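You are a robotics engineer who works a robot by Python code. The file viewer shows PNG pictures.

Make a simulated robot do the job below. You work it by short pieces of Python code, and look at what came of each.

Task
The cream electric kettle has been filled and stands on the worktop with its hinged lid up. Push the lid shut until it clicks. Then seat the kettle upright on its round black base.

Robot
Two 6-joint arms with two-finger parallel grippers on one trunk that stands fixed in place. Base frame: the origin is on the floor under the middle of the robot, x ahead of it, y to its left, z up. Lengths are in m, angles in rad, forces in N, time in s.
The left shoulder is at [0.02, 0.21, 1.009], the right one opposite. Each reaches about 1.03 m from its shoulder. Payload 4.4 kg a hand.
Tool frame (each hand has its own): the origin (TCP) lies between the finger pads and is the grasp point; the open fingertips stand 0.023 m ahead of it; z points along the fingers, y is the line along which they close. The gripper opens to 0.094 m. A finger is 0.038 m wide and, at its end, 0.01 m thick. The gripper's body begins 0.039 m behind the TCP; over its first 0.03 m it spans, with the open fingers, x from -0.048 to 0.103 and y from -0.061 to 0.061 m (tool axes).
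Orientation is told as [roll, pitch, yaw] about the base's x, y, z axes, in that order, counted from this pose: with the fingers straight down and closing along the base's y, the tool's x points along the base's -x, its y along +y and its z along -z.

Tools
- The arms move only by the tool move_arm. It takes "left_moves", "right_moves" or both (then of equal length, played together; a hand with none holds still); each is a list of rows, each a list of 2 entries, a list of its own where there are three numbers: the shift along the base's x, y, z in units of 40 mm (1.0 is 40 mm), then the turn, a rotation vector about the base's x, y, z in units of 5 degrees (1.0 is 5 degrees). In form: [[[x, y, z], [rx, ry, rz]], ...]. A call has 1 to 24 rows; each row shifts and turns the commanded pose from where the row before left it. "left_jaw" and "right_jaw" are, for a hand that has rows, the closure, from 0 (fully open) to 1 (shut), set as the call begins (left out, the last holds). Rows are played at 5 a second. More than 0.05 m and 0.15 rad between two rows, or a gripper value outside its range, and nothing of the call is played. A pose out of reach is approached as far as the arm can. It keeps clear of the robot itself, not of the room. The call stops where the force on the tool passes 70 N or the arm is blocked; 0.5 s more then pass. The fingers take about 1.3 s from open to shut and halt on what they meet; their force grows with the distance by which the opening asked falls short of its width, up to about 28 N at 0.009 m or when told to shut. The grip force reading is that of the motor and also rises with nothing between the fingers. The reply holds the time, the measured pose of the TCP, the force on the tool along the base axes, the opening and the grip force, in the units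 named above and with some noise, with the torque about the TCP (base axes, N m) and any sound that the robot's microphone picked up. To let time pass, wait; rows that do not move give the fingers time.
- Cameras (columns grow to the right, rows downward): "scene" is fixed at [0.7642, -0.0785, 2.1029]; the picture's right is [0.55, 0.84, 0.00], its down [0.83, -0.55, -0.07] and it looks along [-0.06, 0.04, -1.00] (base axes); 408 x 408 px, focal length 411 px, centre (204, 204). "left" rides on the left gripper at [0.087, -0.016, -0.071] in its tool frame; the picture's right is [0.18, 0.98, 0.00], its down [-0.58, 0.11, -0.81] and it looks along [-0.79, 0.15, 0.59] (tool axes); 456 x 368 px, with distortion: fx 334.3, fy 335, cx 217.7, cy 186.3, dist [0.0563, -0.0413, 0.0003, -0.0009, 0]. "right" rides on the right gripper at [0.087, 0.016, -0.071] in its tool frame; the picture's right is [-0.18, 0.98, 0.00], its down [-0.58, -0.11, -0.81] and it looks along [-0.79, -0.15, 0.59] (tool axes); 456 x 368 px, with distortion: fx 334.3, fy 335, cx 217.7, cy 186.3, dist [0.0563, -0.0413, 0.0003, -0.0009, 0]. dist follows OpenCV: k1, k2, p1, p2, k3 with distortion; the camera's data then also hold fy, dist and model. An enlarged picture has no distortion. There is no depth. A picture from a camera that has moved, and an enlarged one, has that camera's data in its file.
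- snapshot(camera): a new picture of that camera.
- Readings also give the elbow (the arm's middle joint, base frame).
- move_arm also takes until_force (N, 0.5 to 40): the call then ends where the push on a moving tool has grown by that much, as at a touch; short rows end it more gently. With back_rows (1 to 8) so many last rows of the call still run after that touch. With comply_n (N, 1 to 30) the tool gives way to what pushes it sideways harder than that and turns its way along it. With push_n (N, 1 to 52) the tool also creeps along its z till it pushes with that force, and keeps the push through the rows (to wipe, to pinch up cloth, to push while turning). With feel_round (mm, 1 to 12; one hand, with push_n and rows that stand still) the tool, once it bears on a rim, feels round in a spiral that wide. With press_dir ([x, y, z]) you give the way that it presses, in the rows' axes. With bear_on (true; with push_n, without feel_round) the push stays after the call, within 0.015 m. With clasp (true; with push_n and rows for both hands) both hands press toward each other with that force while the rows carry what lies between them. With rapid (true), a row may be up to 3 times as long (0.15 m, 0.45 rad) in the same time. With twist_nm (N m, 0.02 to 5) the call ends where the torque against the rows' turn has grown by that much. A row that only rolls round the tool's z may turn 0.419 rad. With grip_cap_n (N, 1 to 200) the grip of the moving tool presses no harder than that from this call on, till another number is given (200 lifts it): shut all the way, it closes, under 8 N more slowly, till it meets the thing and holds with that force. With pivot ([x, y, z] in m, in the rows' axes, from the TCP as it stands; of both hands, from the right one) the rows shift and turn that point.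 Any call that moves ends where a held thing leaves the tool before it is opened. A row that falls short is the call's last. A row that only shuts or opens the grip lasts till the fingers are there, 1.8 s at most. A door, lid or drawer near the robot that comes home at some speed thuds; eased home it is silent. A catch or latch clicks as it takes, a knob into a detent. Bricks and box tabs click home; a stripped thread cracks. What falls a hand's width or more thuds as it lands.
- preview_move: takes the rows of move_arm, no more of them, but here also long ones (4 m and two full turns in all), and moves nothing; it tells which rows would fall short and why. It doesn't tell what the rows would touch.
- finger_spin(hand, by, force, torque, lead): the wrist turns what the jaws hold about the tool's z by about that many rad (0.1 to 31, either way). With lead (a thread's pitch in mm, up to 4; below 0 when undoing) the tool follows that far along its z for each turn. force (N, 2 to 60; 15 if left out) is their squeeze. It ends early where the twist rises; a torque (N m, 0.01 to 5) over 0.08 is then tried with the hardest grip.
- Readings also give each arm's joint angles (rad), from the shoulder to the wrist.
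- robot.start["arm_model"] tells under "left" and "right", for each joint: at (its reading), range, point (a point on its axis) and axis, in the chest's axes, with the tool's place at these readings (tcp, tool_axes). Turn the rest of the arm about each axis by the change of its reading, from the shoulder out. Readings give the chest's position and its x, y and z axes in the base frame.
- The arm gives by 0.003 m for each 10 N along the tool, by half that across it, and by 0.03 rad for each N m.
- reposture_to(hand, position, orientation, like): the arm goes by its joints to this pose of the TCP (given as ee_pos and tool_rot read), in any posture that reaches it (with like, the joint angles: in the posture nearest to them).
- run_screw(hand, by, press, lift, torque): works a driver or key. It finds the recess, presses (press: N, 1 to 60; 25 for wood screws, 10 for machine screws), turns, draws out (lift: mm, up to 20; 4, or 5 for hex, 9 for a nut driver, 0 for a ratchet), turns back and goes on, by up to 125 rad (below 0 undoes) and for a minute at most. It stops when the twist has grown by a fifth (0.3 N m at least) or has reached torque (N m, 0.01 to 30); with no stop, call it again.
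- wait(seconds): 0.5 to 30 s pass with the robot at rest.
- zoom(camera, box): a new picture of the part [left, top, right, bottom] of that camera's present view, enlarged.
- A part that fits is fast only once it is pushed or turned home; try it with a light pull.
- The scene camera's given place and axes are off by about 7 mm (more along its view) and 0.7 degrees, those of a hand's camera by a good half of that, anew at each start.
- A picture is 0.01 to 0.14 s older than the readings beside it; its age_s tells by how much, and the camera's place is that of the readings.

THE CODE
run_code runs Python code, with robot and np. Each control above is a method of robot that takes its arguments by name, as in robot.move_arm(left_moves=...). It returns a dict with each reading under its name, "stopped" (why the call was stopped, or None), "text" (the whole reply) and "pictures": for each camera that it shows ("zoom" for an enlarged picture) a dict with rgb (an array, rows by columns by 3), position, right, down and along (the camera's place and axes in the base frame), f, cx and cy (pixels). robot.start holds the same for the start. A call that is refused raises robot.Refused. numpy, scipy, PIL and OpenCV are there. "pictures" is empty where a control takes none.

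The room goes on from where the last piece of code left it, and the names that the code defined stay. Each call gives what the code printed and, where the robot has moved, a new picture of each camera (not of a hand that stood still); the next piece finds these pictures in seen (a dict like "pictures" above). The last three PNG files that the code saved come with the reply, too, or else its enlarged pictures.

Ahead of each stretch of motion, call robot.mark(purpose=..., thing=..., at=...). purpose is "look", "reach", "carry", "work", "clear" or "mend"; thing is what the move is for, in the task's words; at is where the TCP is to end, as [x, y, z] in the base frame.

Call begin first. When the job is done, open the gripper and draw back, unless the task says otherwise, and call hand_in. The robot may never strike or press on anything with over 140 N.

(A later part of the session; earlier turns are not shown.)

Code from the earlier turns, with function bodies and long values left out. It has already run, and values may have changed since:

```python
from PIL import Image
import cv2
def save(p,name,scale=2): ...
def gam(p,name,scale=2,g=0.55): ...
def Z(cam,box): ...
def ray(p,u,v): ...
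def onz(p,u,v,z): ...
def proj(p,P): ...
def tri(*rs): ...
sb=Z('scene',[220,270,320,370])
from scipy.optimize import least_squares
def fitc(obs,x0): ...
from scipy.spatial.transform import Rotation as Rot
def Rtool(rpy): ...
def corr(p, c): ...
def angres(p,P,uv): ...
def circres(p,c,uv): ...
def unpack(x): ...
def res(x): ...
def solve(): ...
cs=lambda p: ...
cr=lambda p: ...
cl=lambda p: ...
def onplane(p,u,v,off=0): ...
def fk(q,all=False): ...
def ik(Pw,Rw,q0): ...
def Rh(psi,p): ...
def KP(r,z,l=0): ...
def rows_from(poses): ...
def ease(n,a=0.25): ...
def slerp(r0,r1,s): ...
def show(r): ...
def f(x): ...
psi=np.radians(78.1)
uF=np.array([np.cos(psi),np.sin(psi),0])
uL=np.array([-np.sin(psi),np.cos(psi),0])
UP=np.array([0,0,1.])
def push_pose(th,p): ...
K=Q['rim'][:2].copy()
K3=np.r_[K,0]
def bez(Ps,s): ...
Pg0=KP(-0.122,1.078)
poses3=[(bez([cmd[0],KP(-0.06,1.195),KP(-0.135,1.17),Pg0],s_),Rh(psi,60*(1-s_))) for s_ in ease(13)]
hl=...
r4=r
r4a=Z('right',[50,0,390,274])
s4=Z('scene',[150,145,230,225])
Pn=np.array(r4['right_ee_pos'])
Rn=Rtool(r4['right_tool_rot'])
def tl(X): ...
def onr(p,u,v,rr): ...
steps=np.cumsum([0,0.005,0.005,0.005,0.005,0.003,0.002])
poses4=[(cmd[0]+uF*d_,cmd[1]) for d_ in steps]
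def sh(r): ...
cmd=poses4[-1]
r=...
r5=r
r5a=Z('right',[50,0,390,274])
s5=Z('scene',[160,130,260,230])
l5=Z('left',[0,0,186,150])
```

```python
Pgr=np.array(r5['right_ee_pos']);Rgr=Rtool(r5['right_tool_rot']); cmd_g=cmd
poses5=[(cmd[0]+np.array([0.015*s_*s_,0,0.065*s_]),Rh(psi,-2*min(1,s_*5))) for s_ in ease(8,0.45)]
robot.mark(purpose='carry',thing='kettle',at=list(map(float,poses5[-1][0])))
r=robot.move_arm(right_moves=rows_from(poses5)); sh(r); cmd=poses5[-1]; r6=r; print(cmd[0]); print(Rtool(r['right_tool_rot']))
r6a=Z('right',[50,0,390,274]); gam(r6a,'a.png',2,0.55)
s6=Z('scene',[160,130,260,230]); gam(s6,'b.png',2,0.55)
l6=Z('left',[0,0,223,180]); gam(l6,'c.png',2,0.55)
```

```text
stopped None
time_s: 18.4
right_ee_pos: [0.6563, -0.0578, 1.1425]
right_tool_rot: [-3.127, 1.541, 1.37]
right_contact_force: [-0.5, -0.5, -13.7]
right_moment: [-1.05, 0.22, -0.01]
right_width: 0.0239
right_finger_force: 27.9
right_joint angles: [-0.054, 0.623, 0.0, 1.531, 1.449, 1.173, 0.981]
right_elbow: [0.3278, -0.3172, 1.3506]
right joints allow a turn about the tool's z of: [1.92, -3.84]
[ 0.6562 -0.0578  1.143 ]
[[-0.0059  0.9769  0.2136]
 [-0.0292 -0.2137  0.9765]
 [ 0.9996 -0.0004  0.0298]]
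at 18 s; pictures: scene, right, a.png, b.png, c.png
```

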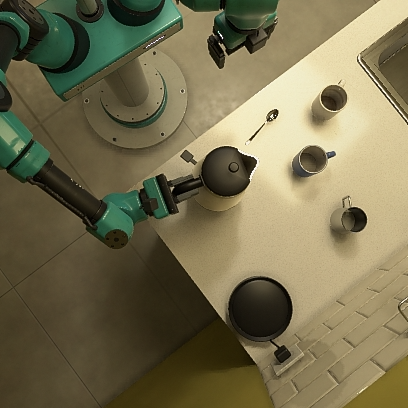

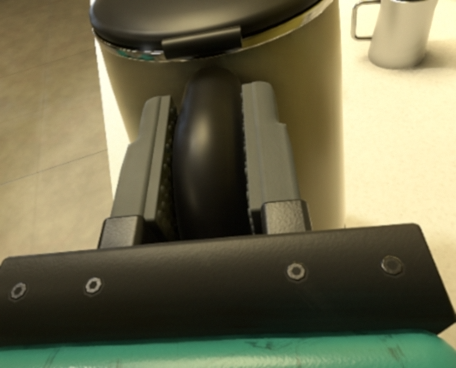

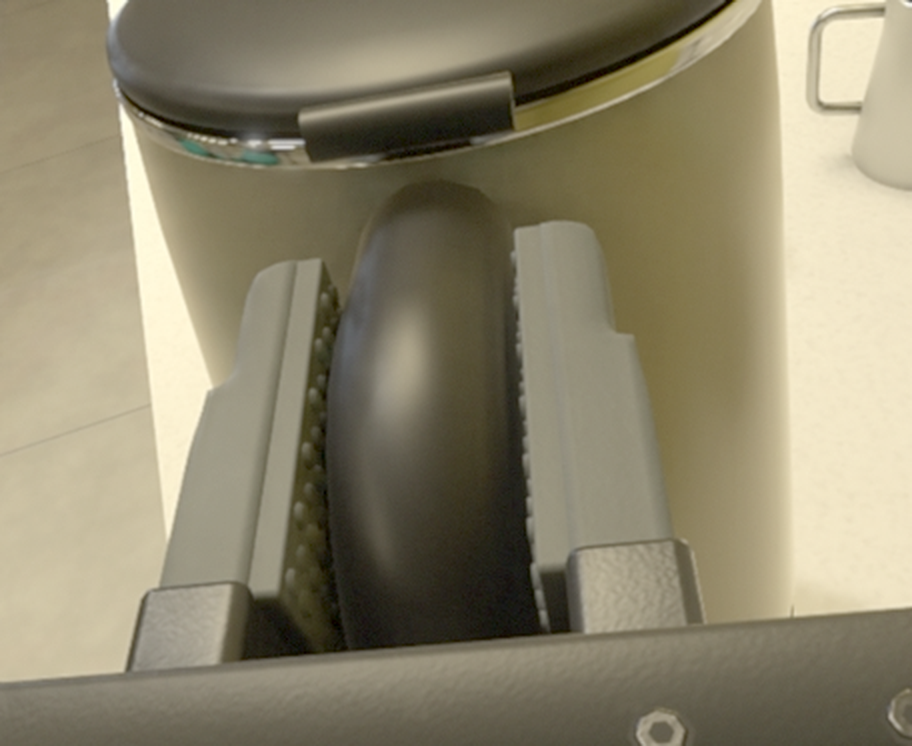

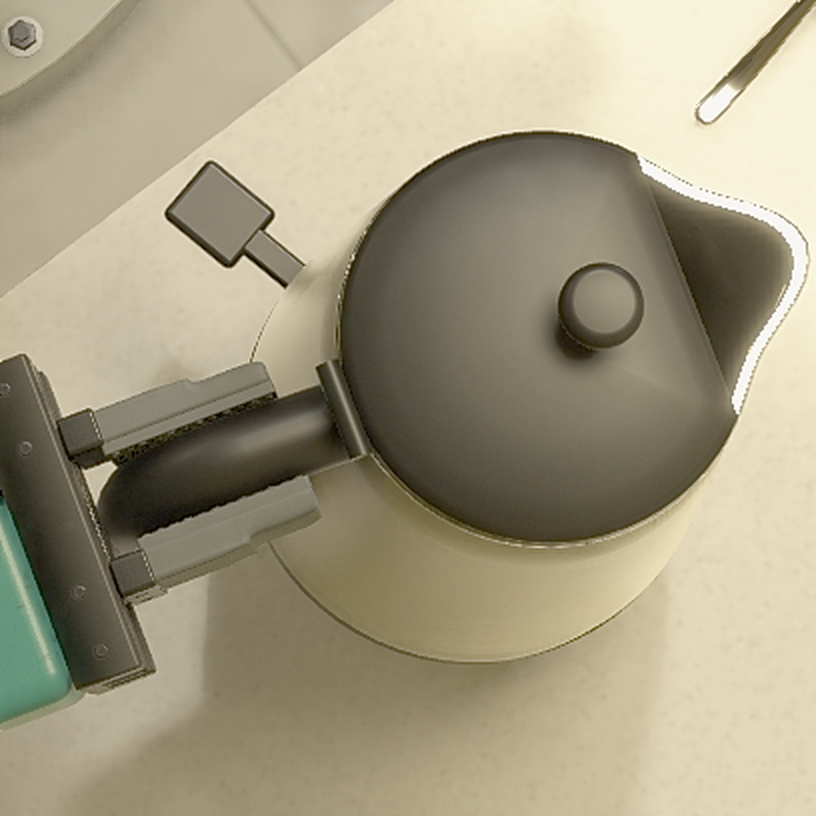

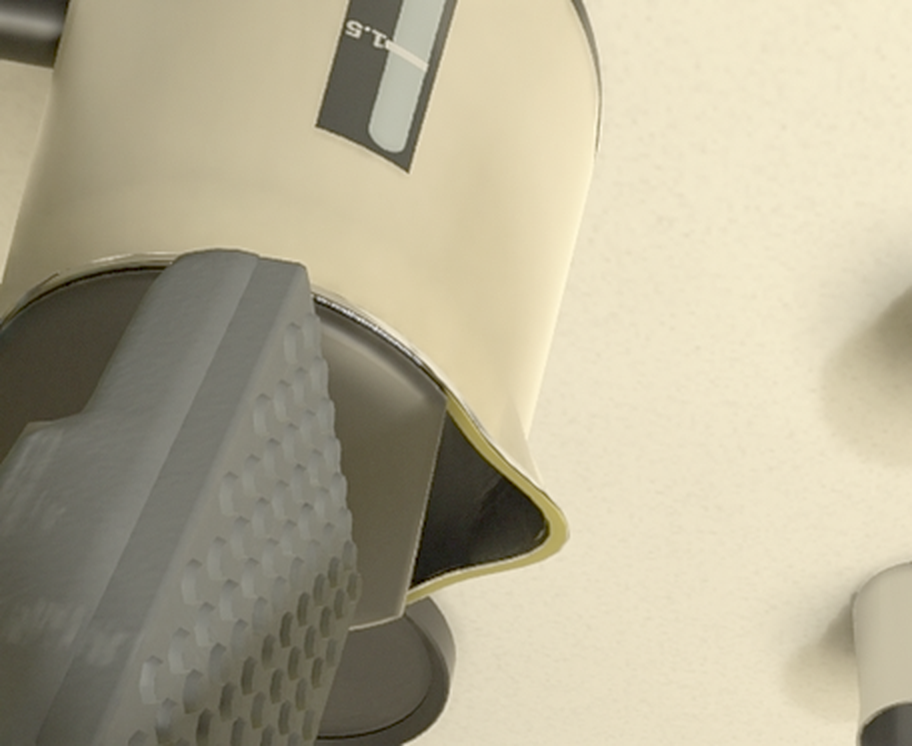

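```python
sw1=tri(ray(cr(r4a),257/2,573/2),ray(cs(s4),457/2,95/2)); sw2=tri(ray(cr(r4a),281/2,620/2),ray(cs(s4),405/2,156/2)); print(sw1,sw2)
zsw=(sw1[0][2]+sw2[0][2])/2
F={}
for k,uv in {'s1':(227,147),'s2':(180,203),'s3':(243,249),'s4':(284,196)}.items(): F[k]=onz(cs(s5),uv[0]/2,uv[1]/2,zsw)
for k,uv,z in [('knob',(546,292),1.131),('lidA',(585,145),1.108),('lidB',(682,388),1.108),('spout',(751,226),1.104),('hA',(293,350),1.11),('hB',(324,436),1.11)]: F[k]=onz(cs(s5),uv[0]/2,uv[1]/2,z)
for k,uv,z in [('lA',(568,255),1.108),('lB',(517,533),1.108),('lsp',(706,447),1.104)]: F[k]=onz(cl(l5),uv[0]/2,uv[1]/2,z)
for k,uv,z in [('rA',(284,88),1.1105),('rB',(506,47),1.1105)]: F[k]=onz(cr(r5a),uv[0]/2,uv[1]/2,z)
print(F)
bp=[(490,618),(600,588),(380,592),(300,528),(670,510),(262,345)]
print([np.hypot(*(onz(cs(s5),u/2,v/2,0.918)[:2]-K)) for u,v in bp])
ZT=0.911
Kb=np.r_[K,ZT]
def kfit(obs,cobs,x0):
    def f(x):
        R=Rot.from_rotvec(x[:3]).as_matrix(); out=[]
        T=lambda X:(X-Kb)@R.T+x[3:]
        for p,k,uv in obs: out+=list(angres(p,T(F[k]),uv)*np.linalg.norm(T(F[k])-p['position'])*1000)
        for p,rad,z,uvs in cobs:
            a=np.linspace(0,2*np.pi,721); Cc=T(np.c_[K[0]+rad*np.cos(a),K[1]+rad*np.sin(a),np.full_like(a,z)]); q=proj(p,Cc)
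            for uv in uvs:
                e=np.array(uv)/2-q[:-1]; i=np.argmin((e**2).sum(1)); t=q[i+1]-q[i]; t/=np.linalg.norm(t)
                out.append((e[i,0]*t[1]-e[i,1]*t[0])/p['f']*np.linalg.norm(Cc[i]-p['position'])*1000)
        return np.array(out)
    s=least_squares(f,x0,x_scale=0.01,diff_step=None); print(np.round(s.fun,1)); return Rot.from_rotvec(s.x[:3]).as_matrix(),s.x[3:]
rbot=np.mean([np.hypot(*(onz(cs(s5),u/2,v/2,0.918)[:2]-K)) for u,v in bp])
obs=[(cs(s6),k,uv) for k,uv in {'s1':(212,160),'s2':(165,215),'s3':(231,268),'s4':(275,213),'knob':(601,305),'lidA':(636,155),'lidB':(737,412),'spout':(807,244),'hA':(326,362),'hB':(360,457)}.items()]
obs+=[(cl(l6),'lA',(445,395)),(cl(l6),'lB',(403,615)),(cl(l6),'lsp',(567,537)),(cr(r6a),'rA',(298,112)),(cr(r6a),'rB',(512,72))]
Rk,tk=kfit(obs,[(cs(s6),rbot,0.918,[(480,662),(580,640),(380,640),(290,572),(256,345)])],np.r_[0,0,0,Kb+[0.015,0,0.06]])
print(tk,np.degrees(Rot.from_matrix(Rk).as_rotvec()),'axis',Rk[:,2]@uF,Rk[:,2]@uL)
P6=np.array(r6['right_ee_pos']);R6=Rtool(r6['right_tool_rot'])
print('bottom in tool',R6.T@(tk-P6),Rgr.T@(Kb-Pgr),'axis in tool',R6.T@Rk[:,2])
```

```text
(array([0.5664, 0.0171, 0.9375]), [6.166590992477882e-05, 6.166590992474486e-05]) (array([ 0.5735, -0.0048,  0.9407]), [7.902902562200689e-06, 7.902902562144875e-06])
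{'s1': array([0.5405, 0.0101, 0.9391]), 's2': array([ 0.5481, -0.0145,  0.9391]), 's3': array([ 0.5739, -0.0049,  0.9391]), 's4': array([0.566 , 0.0174, 0.9391]), 'knob': array([0.6643, 0.0496, 1.131 ]), 'lidA': array([0.6312, 0.0871, 1.108 ]), 'lidB': array([0.7083, 0.0709, 1.108 ]), 'spout': array([0.6786, 0.116 , 1.104 ]), 'hA': array([ 0.6354, -0.0203,  1.11  ]), 'hB': array([ 0.6621, -0.0267,  1.11  ]), 'lA': array([0.6298, 0.0869, 1.108 ]), 'lB': array([0.7097, 0.0704, 1.108 ]), 'lsp': array([0.6777, 0.1157, 1.104 ]), 'rA': array([ 0.6349, -0.0135,  1.1105]), 'rB': array([ 0.6635, -0.0193,  1.1105])}
[np.float64(0.07827159567753712), np.float64(0.08011896453690338), np.float64(0.07723814700357243), np.float64(0.0782879667523562), np.float64(0.07888133313566666), np.float64(0.07920783946572323)]
[ 0.9  0.  -0.2  0.9 -0.1 -0.1 -0.2 -0.1  0.3 -0.1 -0.1 -0.5 -0.1 -0.4
  0.1 -0.5  0.4  0.3 -0.  -0.6 -0.2  1.6 -0.1 -0.4  0.   0.4  0.3  0.4
 -0.2  0.7  0.1 -1.   0.8  0.2  0.1]
[0.674  0.0233 0.9678] [-4.5574  1.0827 -0.3883] axis 0.0816305900883703 -0.0023632741444539742
bottom in tool [-0.1771  0.0001  0.0777] [-0.1671  0.0008  0.096 ] axis in tool [0.9938 0.0013 0.1113]
at 18 s; pictures: none, as the robot has not moved
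```

```python
B=np.array([1.0338,-0.0678])
def kpath(cmd,Rk,tk,Rk1,tk1,ss,arc=0,lev=None):
    out=[]
    for s_ in ss:
        Rs=slerp(Rk,Rk1,s_); ts=tk+(tk1-tk)*s_+np.array([0,0,arc*np.sin(np.pi*s_)]); D=Rs@Rk.T
        out.append((ts+D@(cmd[0]-tk),D@cmd[1]))
    return out
Rk1=Rot.from_euler('z',np.radians(38)-psi).as_matrix(); tk1=np.r_[B,0.958]
poses6=kpath(cmd,Rk,tk,Rk1,tk1,ease(18,0.35),arc=0.012)
q=np.array(r6['right_joint angles'])
for p_,r_ in poses6[::3]:
    q,e=ik(p_,r_,q); print(p_,q,round(e,4))
pv=robot.preview_move(right_moves=rows_from(poses6)+[[[0.3,0,-0.8],[0,0,0]]])['text']; print(pv)
if 'every row is in reach' in pv:
    robot.mark(purpose='carry',thing='kettle',at=list(map(float,poses6[-1][0])))
    r=robot.move_arm(right_moves=rows_from(poses6)); sh(r); cmd=poses6[-1]; r7=r; print(cmd[0])
    r7a=Z('right',[50,0,390,274]); gam(r7a,'a.png',2,0.55)
    s7=Z('scene',[205,260,315,370]); gam(s7,'b.png',2,0.55)
    l7=Z('left',[10,110,160,231]); gam(l7,'c.png',2,0.55)
```

```text
[ 0.6562 -0.0578  1.143 ] [-0.0547  0.624   0.      1.5277  1.4494  1.1804  0.9821] 0.0
[ 0.6742 -0.0632  1.1443] [-0.0464  0.6399  0.      1.489   1.4652  1.1573  0.9909] 0.0
[ 0.7284 -0.0786  1.1473] [-0.0269  0.694   0.      1.3667  1.5119  1.0807  1.0162] 0.0
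[ 0.8047 -0.0977  1.1466] [-0.0101  0.7906  0.      1.1737  1.5722  0.9567  1.0486] 0.0
[ 0.8821 -0.114   1.1384] [-0.0035  0.9209  0.      0.9335  1.6121  0.8146  1.0934] 0.0
[ 0.9382 -0.124   1.1292] [-0.0071  1.047   0.      0.6978  1.5939  0.699   1.1725] 0.0
[ 0.9571 -0.1271  1.1258] [-0.011   1.1006  0.      0.5939  1.5635  0.6571  1.2248] 0.0
every row is in reach
stopped None
time_s: 22.5
right_ee_pos: [0.9551, -0.1274, 1.1243]
right_tool_rot: [-3.023, 1.457, 0.786]
right_contact_force: [-0.3, -0.5, -14.2]
right_moment: [-0.75, 0.82, -0.06]
right_width: 0.024
right_finger_force: 28.0
right_joint angles: [-0.01, 1.096, 0.0, 0.611, 1.576, 0.651, 1.223]
right_elbow: [0.4538, -0.2651, 1.1758]
right joints allow a turn about the tool's z of: [1.745, -4.189]
[ 0.9571 -0.1271  1.1258]
at 23 s; pictures: scene, right, a.png, b.png, c.png
```

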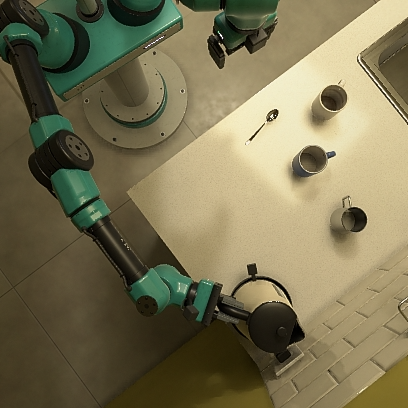

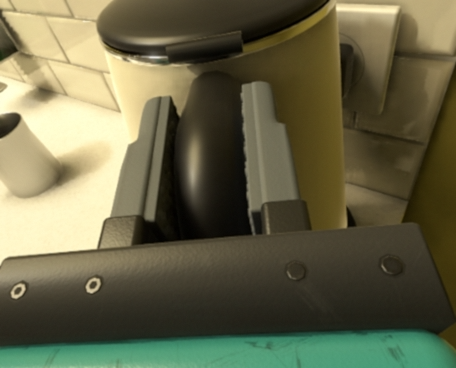

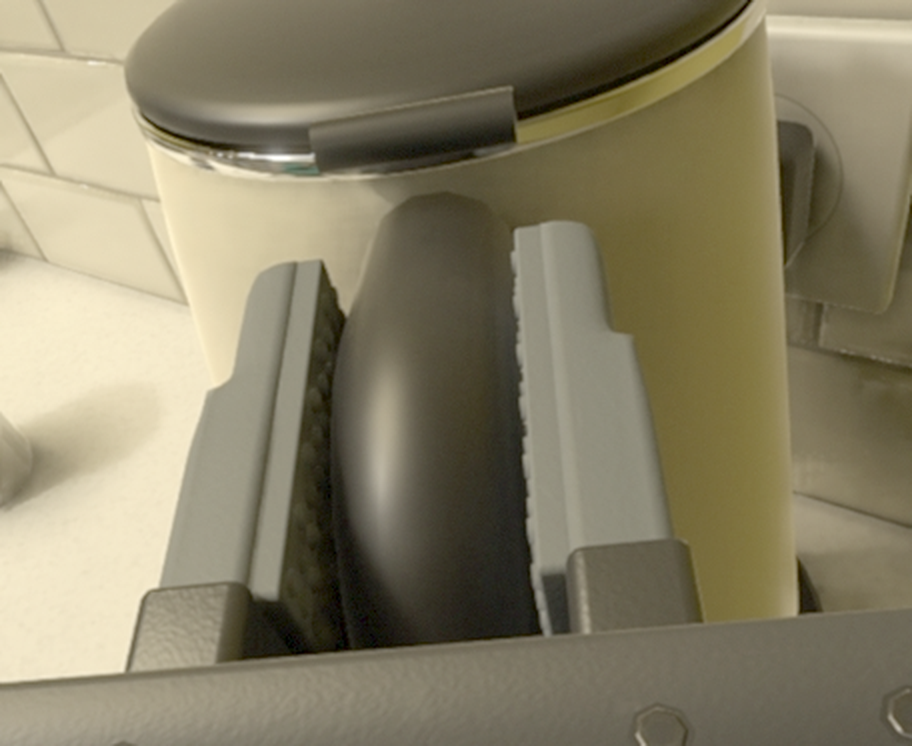

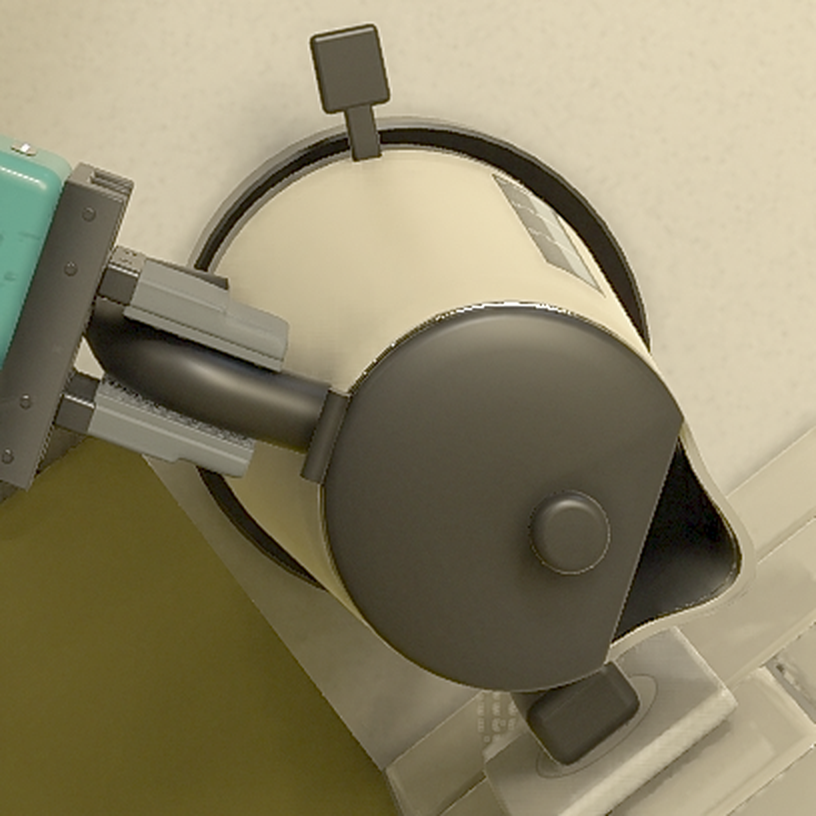

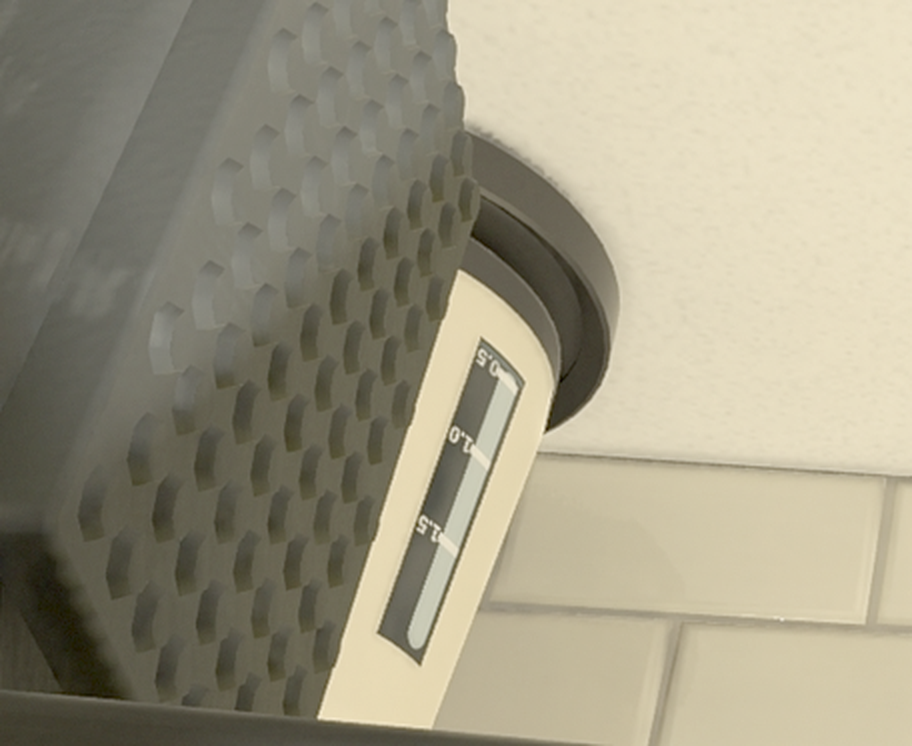

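```python
obs=[(cs(s7),k,uv) for k,uv in {'s1':(376,24),'s2':(309,34),'s3':(325,113),'s4':(390,102),'knob':(570,532),'lidA':(683,417),'lidB':(607,660),'spout':(752,570),'hA':(338,392),'hB':(312,478)}.items()]
obs+=[(cr(r7a),'rA',(308,128)),(cr(r7a),'rB',(513,86))]
Rk,tk=kfit(obs,[(cs(s7),rbot,0.918,[(410,144),(330,160),(480,158),(250,219),(560,215),(225,480),(270,537)]),(cl(l7),rbot,ZT,[(472,238),(520,278),(550,320),(560,360)])],np.r_[Rot.from_matrix(Rk1).as_rotvec(),tk1])
a1=np.radians(38);u1=np.array([np.cos(a1),np.sin(a1),0]);v1=np.cross(UP,u1)
print(tk,np.degrees(Rot.from_matrix(Rk).as_rotvec()),'axis',Rk[:,2]@u1,Rk[:,2]@v1)
P7=np.array(r7['right_ee_pos']);R7=Rtool(r7['right_tool_rot'])
print('bottom in tool',R7.T@(tk-P7),'axis in tool',R7.T@Rk[:,2])
for t in [(0.018,-0.012,0.023),(0.018,0.012,0.023)]: print(2*proj(cs(s7),P7+R7@np.array(t)))
print('base',[np.hypot(*(onz(cs(s7),u/2,v/2,0.9374)[:2]-B)) for u,v in [(410,127),(250,192),(600,215),(649,340),(250,547),(200,475)]])
print('corner',tri(ray(cs(sb),301/2,767/2),ray(cr(r7['pictures']['right']),402,222)))
```

```text
[ 0.6  2.4 -0.2  3.5  0.4  1.5 -0.4  0.3 -0.4 -1.2 -0.1 -1.  -1.6 -0.3
  0.3  1.6  0.5 -0.9 -1.  -1.3  0.4 -2.6  0.7 -1.7 -0.2  1.1 -0.7  2.6
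 -0.8 -0.2 -2.8  1.1  1.6  1.5  0.4]
[ 1.0241 -0.0706  0.9513] [ -2.238    2.4127 -40.2981] axis 0.05423529899783113 -0.014842059177951544
bottom in tool [-0.182   0.0005  0.0693] axis in tool [0.9861 0.0017 0.1664]
[280.3156 368.3215]
[256.0351 442.71  ]
base [np.float64(0.08884500403222007), np.float64(0.08873706839629641), np.float64(0.09068498664926623), np.float64(0.08980777511870017), np.float64(0.0913878811611533), np.float64(0.09013051434239001)]
Traceback (most recent call last):
  File "code22", line 10, in <module>
    print('corner',tri(ray(cs(sb),301/2,767/2),ray(cr(r7['pictures']['right']),402,222)))
                                                      ~~~~~~~~~~~~~~^^^^^^^^^
KeyError: 'right'
at 23 s; pictures: none, as the robot has not moved
```

```python
r8a=Z('right',[50,0,390,274]); gam(r8a,'a.png',2,0.55)
def overlay(p,pc,curves,name):
    a=(255*(p['rgb']/255.)**0.55).astype(np.uint8); a=cv2.resize(a,None,fx=2,fy=2,interpolation=cv2.INTER_LANCZOS4)
    for Cc,col in curves:
        for u,v in proj(pc,Cc): cv2.circle(a,(int(round(u)),int(round(v))),1,col,-1)
    Image.fromarray(a).save(name)
aa=np.linspace(0,2*np.pi,73)
def circle(c,rad,z): return np.c_[c[0]+rad*np.cos(aa),c[1]+rad*np.sin(aa),np.full_like(aa,z)]
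T=lambda X:(X-Kb)@Rk.T+tk
cur=[(T(circle(K,rbot,ZT)),(255,0,0)),(T(circle(K,0.0592,1.1076)),(255,0,255)),(circle(B,0.0894,0.9374),(0,255,0))]
s8=Z('scene',[220,258,320,358]); overlay(s8,cs(s8),cur,'b.png')
l8=Z('left',[60,120,160,200]); overlay(l8,cl(l8),cur,'c.png')
```

```text
at 23 s; pictures: a.png, b.png, c.png
```

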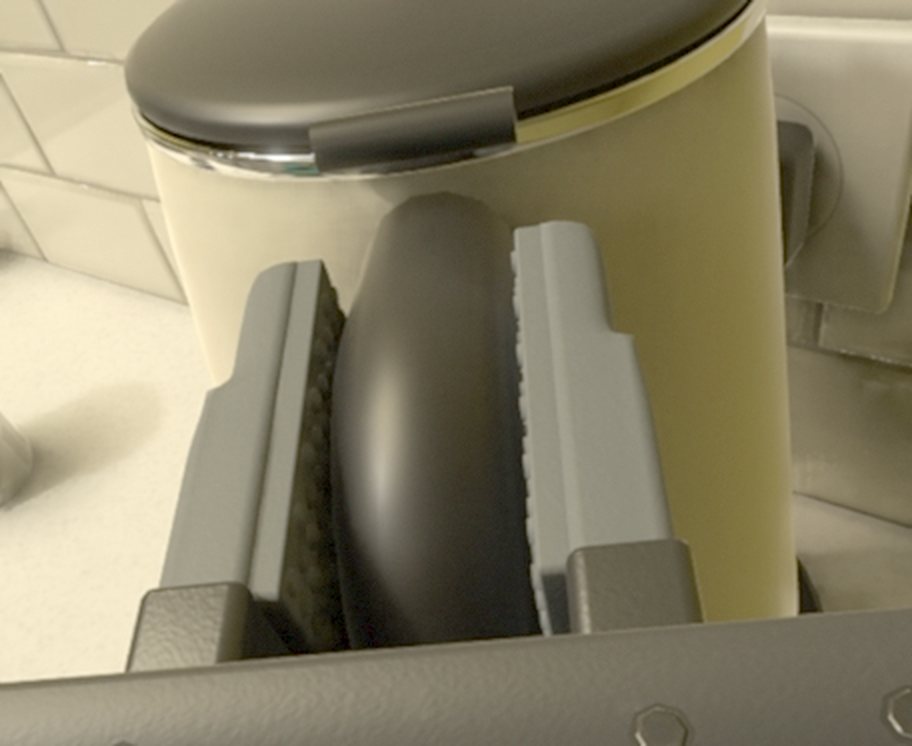

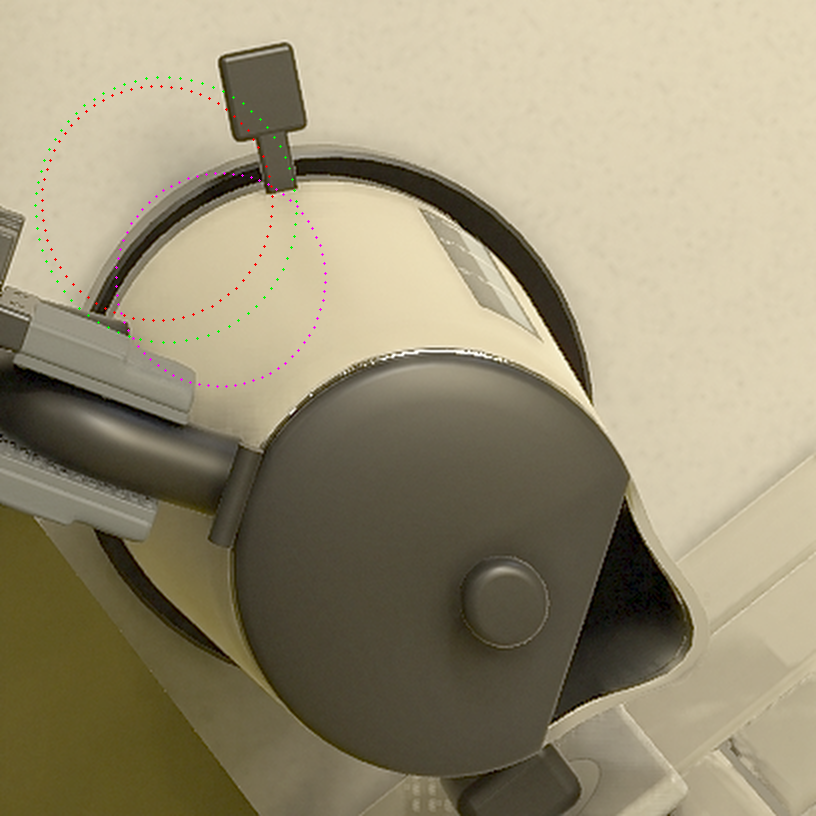

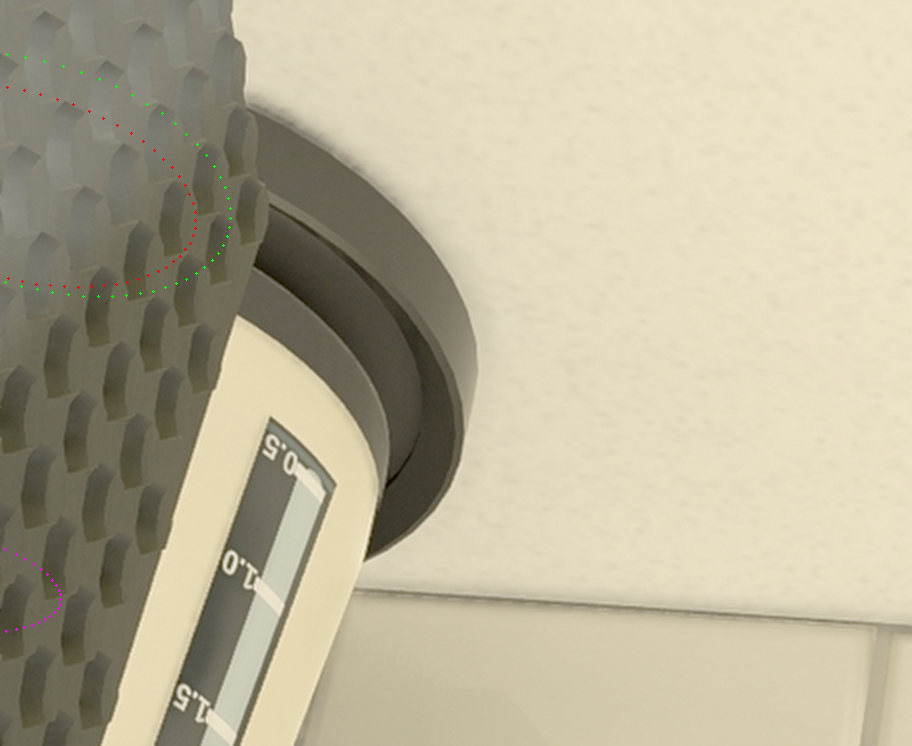

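```python
tk2=np.r_[B+0.001*u1[:2],0.943]
poses7=kpath(cmd,Rk,tk,Rk1,tk2,[0,0.25,0.6,0.85,1.0])
for i in range(1,11): poses7.append((poses7[4][0]-UP*0.002*i,poses7[4][1]))
robot.mark(purpose='carry',thing='kettle',at=list(map(float,poses7[10][0])))
r=robot.move_arm(right_moves=rows_from(poses7),until_force=10); sh(r); r9=r; print(poses7[4][0],poses7[-1][0])
r9a=Z('right',[50,0,390,274]); gam(r9a,'a.png',2,0.55)
s9=Z('scene',[220,258,320,358]); gam(s9,'b.png',2,0.55)
l9=Z('left',[60,120,160,200]); gam(l9,'c.png',2,0.55)
```

```text
stopped stopped in row 12 (right hand): the force on the tool changed by as much as was asked; the commanded pose now lies on the row's line, as far along as the tool got
time_s: 25.3
right_ee_pos: [0.959, -0.1269, 1.1024]
right_tool_rot: [3.096, 1.381, 0.625]
right_contact_force: [1.6, -0.7, -7.9]
right_moment: [-0.39, 0.64, -0.06]
right_width: 0.024
right_finger_force: 27.8
right_joint angles: [0.017, 1.143, 0.0, 0.597, 1.716, 0.721, 1.07]
right_elbow: [0.4614, -0.2694, 1.1538]
right joints allow a turn about the tool's z of: [1.92, -4.014]
stopped in row 12 (right hand): the force on the tool changed by as much as was asked; the commanded pose now lies on the row's line, as far along as the tool got
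[ 0.9589 -0.1278  1.1126] [ 0.9589 -0.1278  1.0926]
at 25 s; pictures: scene, right, a.png, b.png, c.png
```

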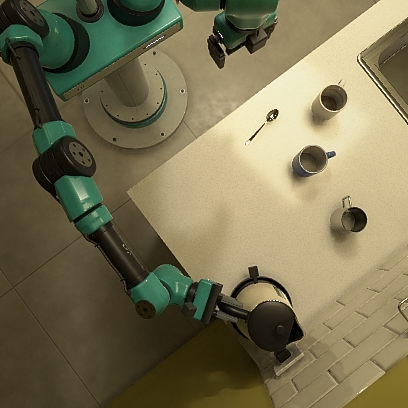

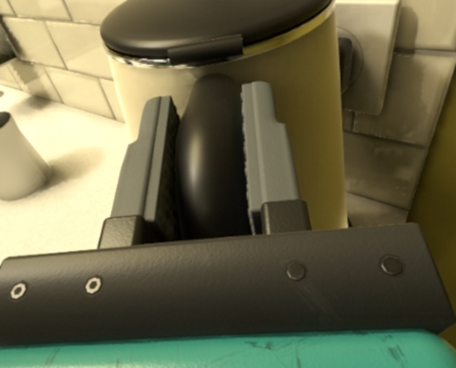

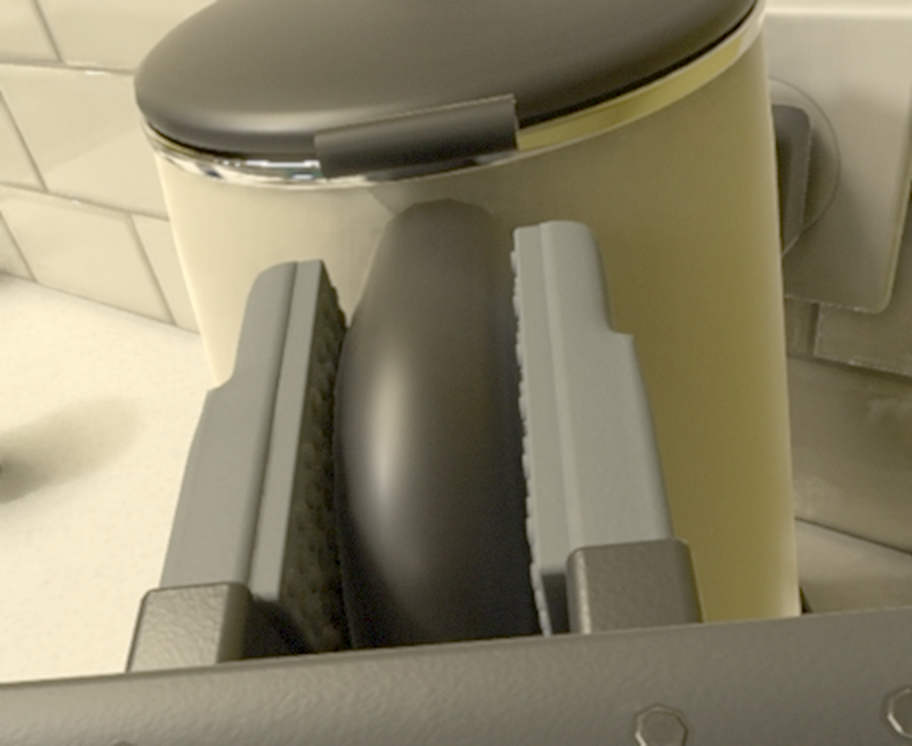

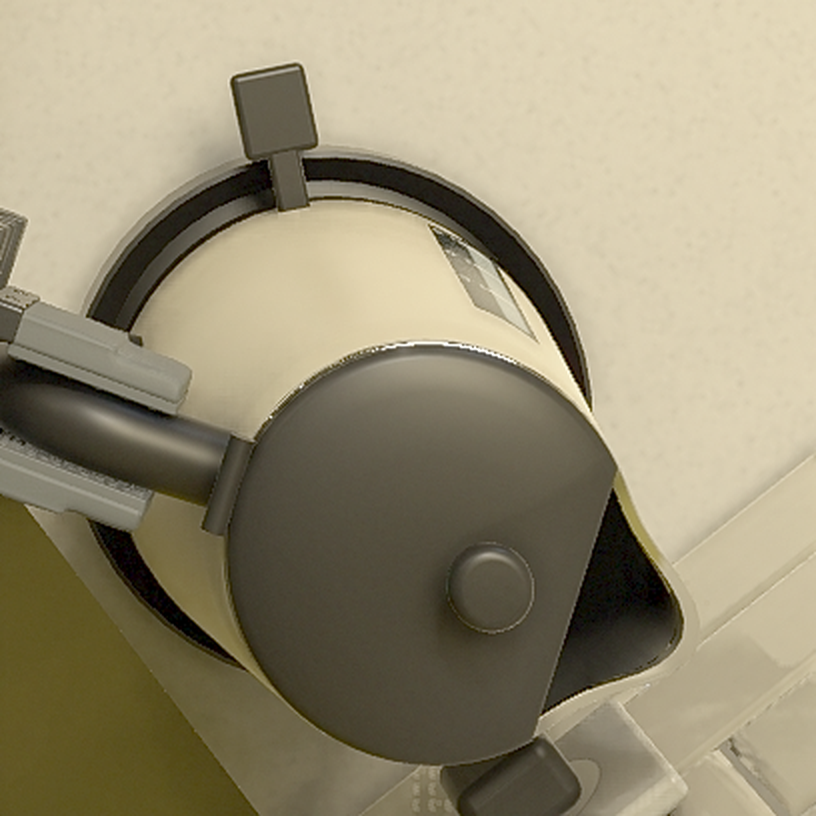

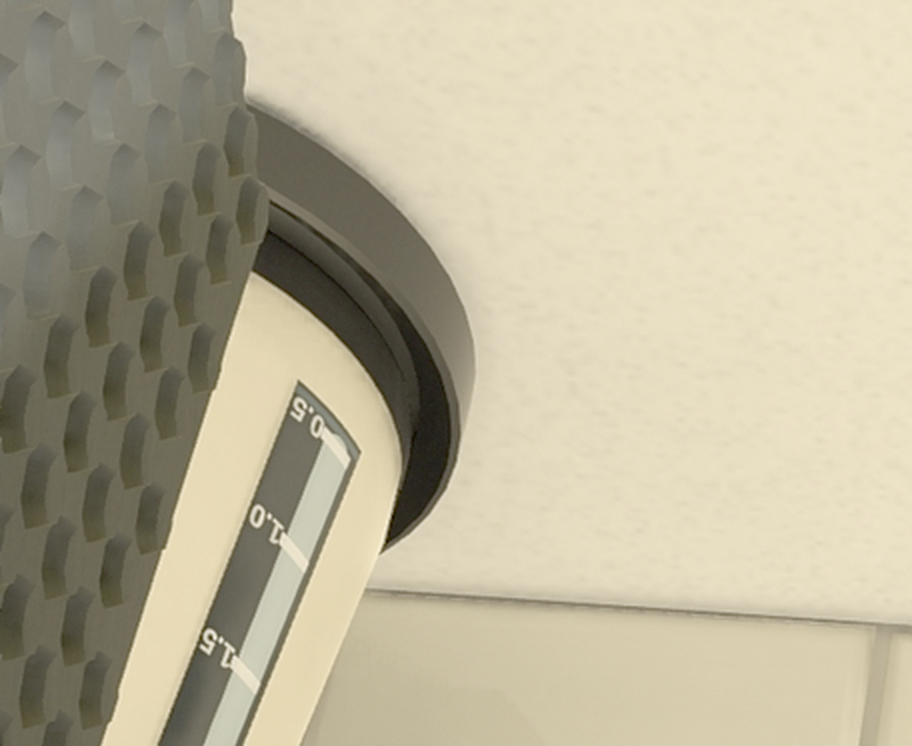

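```python
obs=[(cs(s9),k,uv) for k,uv in {'s1':(302,63),'s2':(230,74),'s3':(246,161),'s4':(319,148),'knob':(491,587),'lidA':(615,464),'lidB':(534,730),'spout':(692,627),'hA':(241,437),'hB':(212,531)}.items()]
obs+=[(cr(r9a),'rA',(314,136)),(cr(r9a),'rB',(515,94))]
Rk,tk=kfit(obs,[(cs(s9),rbot,0.918,[(335,196),(240,215),(420,214),(160,278),(135,325),(140,545),(200,620)]),(cl(l9),rbot,ZT,[(268,227),(340,278),(390,340),(415,410)])],np.r_[Rot.from_matrix(Rk1).as_rotvec(),tk2])
print(tk,np.degrees(Rot.from_matrix(Rk).as_rotvec()),'axis',Rk[:,2]@u1,Rk[:,2]@v1)
P9=np.array(r9['right_ee_pos']);R9=Rtool(r9['right_tool_rot'])
print('bottom in tool',R9.T@(tk-P9),'axis in tool',R9.T@Rk[:,2]); print(R9)
def fit2(p,uvs,z):
    X=np.array([onz(p,u/2,v/2,z)[:2] for u,v in uvs]); s=least_squares(lambda x:np.hypot(*(X-x[:2]).T)-x[2],[1.03,-0.068,0.08]); return s.x,np.round(s.fun*1000,1)
print('foot',fit2(cs(s9),[(335,196),(240,215),(420,214),(160,278),(135,325),(140,545),(200,620),(500,266)],0.933))
print('base',fit2(cs(s9),[(330,156),(200,190),(100,295),(460,190),(560,295),(590,400),(100,548),(200,647)],0.9374))
gam(Z('scene',[224,272,284,332]),'a.png',2,0.45)
gam(Z('left',[75,128,125,178]),'b.png',2,0.45)
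gam(Z('right',[320,170,400,235]),'c.png',2,0.45)
```

```text
[ 0.2  1.9 -0.8  3.1  0.8  0.6 -0.9 -0.5 -0.6 -1.4  0.2 -0.8 -0.2 -0.1
  1.8  3.3 -0.1 -0.5 -0.9 -1.  -0.2 -0.9  0.3 -0.1  0.7 -0.   1.2  0.2
  1.7  0.3 -1.6  0.7  0.1  0.4  0.5]
[ 1.0367 -0.0679  0.9347] [ -0.1463  -0.6088 -39.5151] axis -0.0034395773046218387 0.010145367272937392
bottom in tool [-0.1831  0.0005  0.0642] axis in tool [ 0.9827 -0.0016  0.1852]
[[-0.153   0.6208  0.7689]
 [-0.1104 -0.7839  0.611 ]
 [ 0.982   0.0086  0.1885]]
foot (array([ 1.0395, -0.068 ,  0.0794]), array([ 0.2,  0.9, -0.5,  0.5, -1.1, -0.7,  0.8, -0.2]))
base (array([ 1.034 , -0.0683,  0.0896]), array([-0.2, -0.1, -0.2,  0.4,  0.2, -0.2,  0.8, -0.5]))
at 25 s; pictures: a.png, b.png, c.png
```

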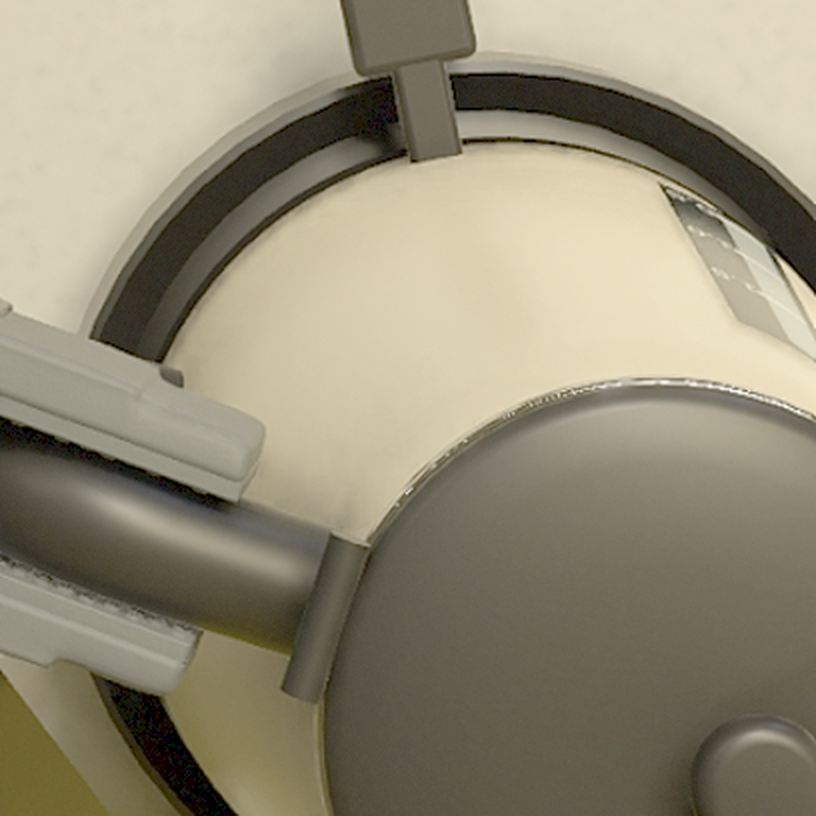

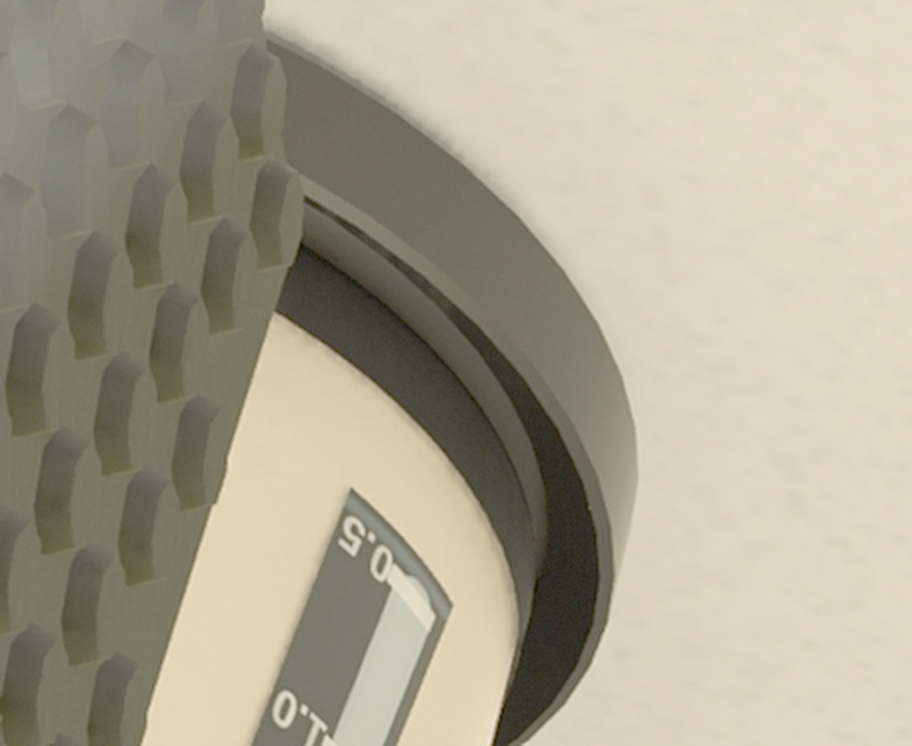

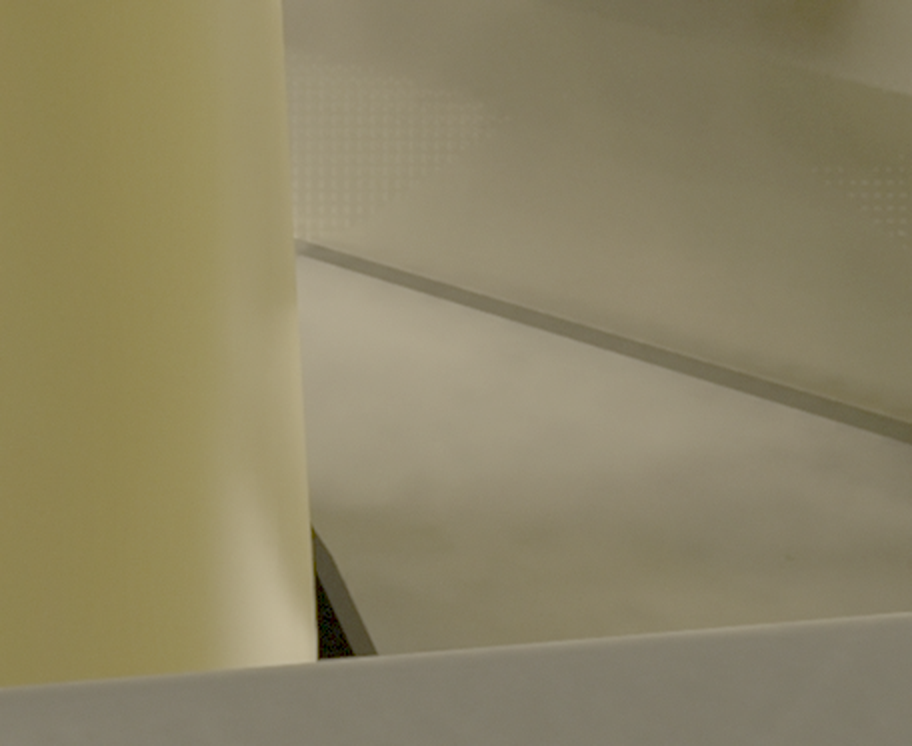

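```python
mm=lambda x,y,z:[[x/40,y/40,z/40],[0,0,0]]
robot.mark(purpose='carry',thing='kettle',at=list(map(float,P9+[-0.004,0,-0.003])))
r=robot.move_arm(right_moves=[mm(-2,0,0.8),mm(-1.8,0,0),mm(0,0,-1.2),mm(0,0,-1.2),mm(0,0,-1.0),mm(0,0,0),mm(0,0,0),mm(0,0,0)]); sh(r); r10=r
s10=Z('scene',[224,272,284,332]);gam(s10,'a.png',2,0.45)
gam(Z('left',[75,128,125,178]),'b.png',2,0.45)
r10a=Z('right',[50,0,390,274]); gam(r10a,'c.png',2,0.55)
```

```text
stopped None
time_s: 27.2
right_ee_pos: [0.9549, -0.1274, 1.1014]
right_tool_rot: [3.107, 1.379, 0.636]
right_contact_force: [0.5, -0.3, -1.6]
right_mean force: [0.22, -1.17, -2.09]
right_moment: [0.01, 0.46, 0.03]
right_width: 0.024
right_finger_force: 28.1
right_joint angles: [0.021, 1.131, 0.0, 0.627, 1.74, 0.726, 1.042]
right_elbow: [0.4595, -0.2747, 1.1578]
right joints allow a turn about the tool's z of: [1.92, -4.014]
at 29 s; pictures: scene, right, a.png, b.png, c.png
```

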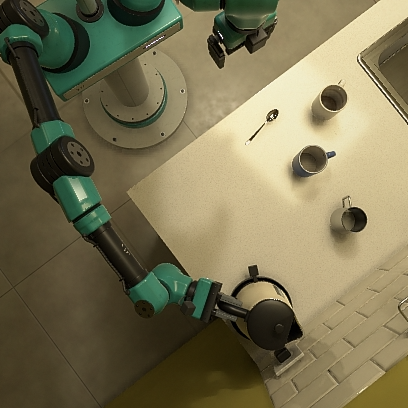

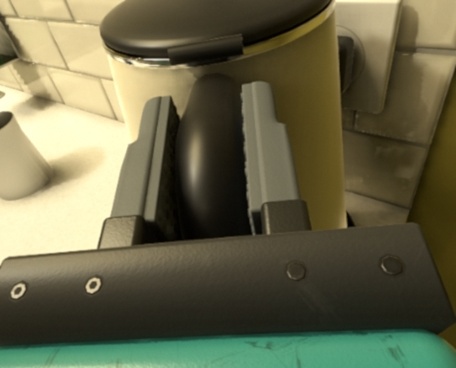

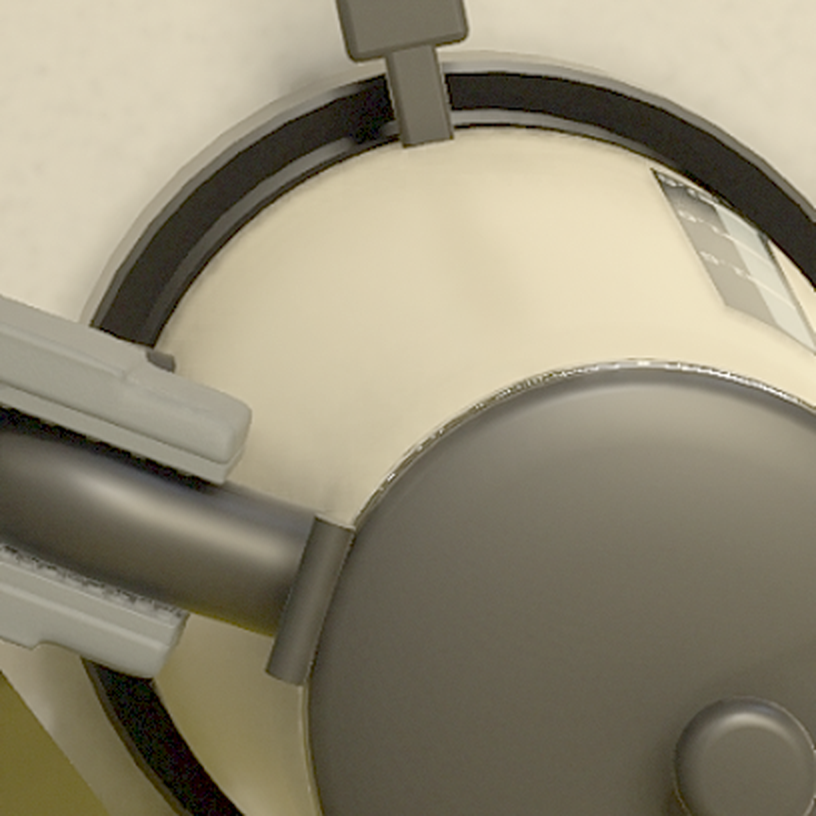

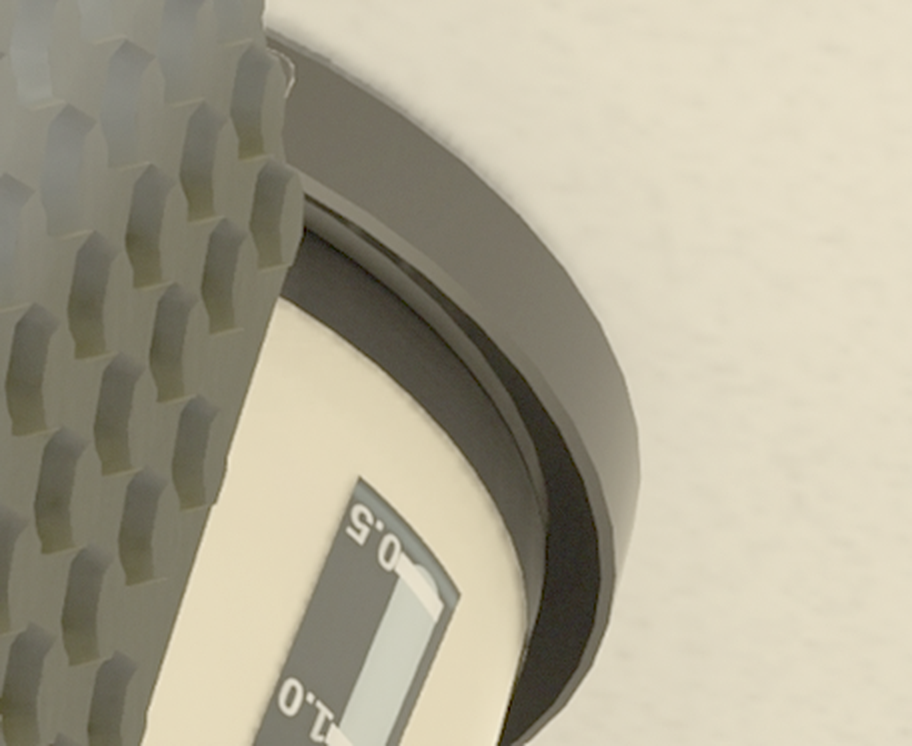

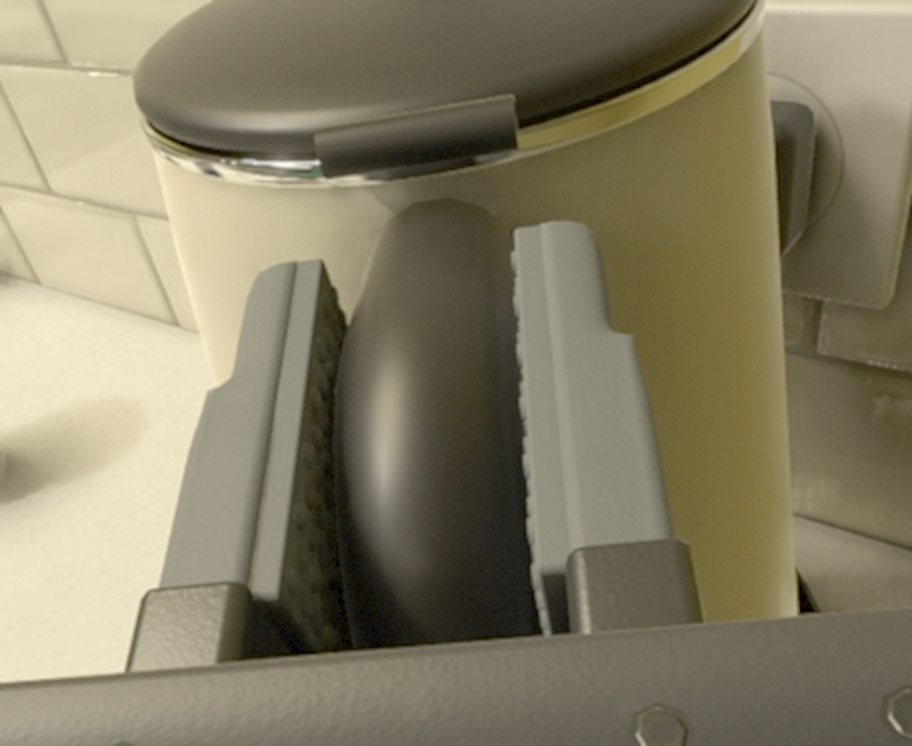

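```python
P10=np.array(r10['right_ee_pos']);R10=Rtool(r10['right_tool_rot'])
poses8=[(P10,R10)]*5+[(P10-u1*0.15*s_+UP*0.05*s_*s_,R10) for s_ in ease(9,0.4)]
robot.mark(purpose='clear',thing='kettle',at=list(map(float,poses8[-1][0])))
r=robot.move_arm(right_moves=rows_from(poses8),right_jaw=0.0); sh(r); r11=r
s11=Z('scene',[220,258,320,358]); gam(s11,'a.png',2,0.55)
l11=Z('left',[60,120,160,200]); gam(l11,'b.png',2,0.5)
r11a=Z('right',[80,0,380,242]); gam(r11a,'c.png',2,0.55)
```

```text
stopped None
time_s: 33.6
right_ee_pos: [0.8373, -0.2201, 1.1507]
right_tool_rot: [3.059, 1.398, 0.592]
right_contact_force: [0.5, -0.4, 0.8]
right_moment: [-0.04, 0.02, 0.0]
right_width: 0.0939
right_finger_force: 0.0
right_joint angles: [0.136, 0.761, 0.0, 1.197, 1.848, 0.871, 0.815]
right_elbow: [0.3701, -0.3607, 1.2841]
right joints allow a turn about the tool's z of: [2.094, -3.84]
at 34 s; pictures: scene, right, a.png, b.png, c.png
```

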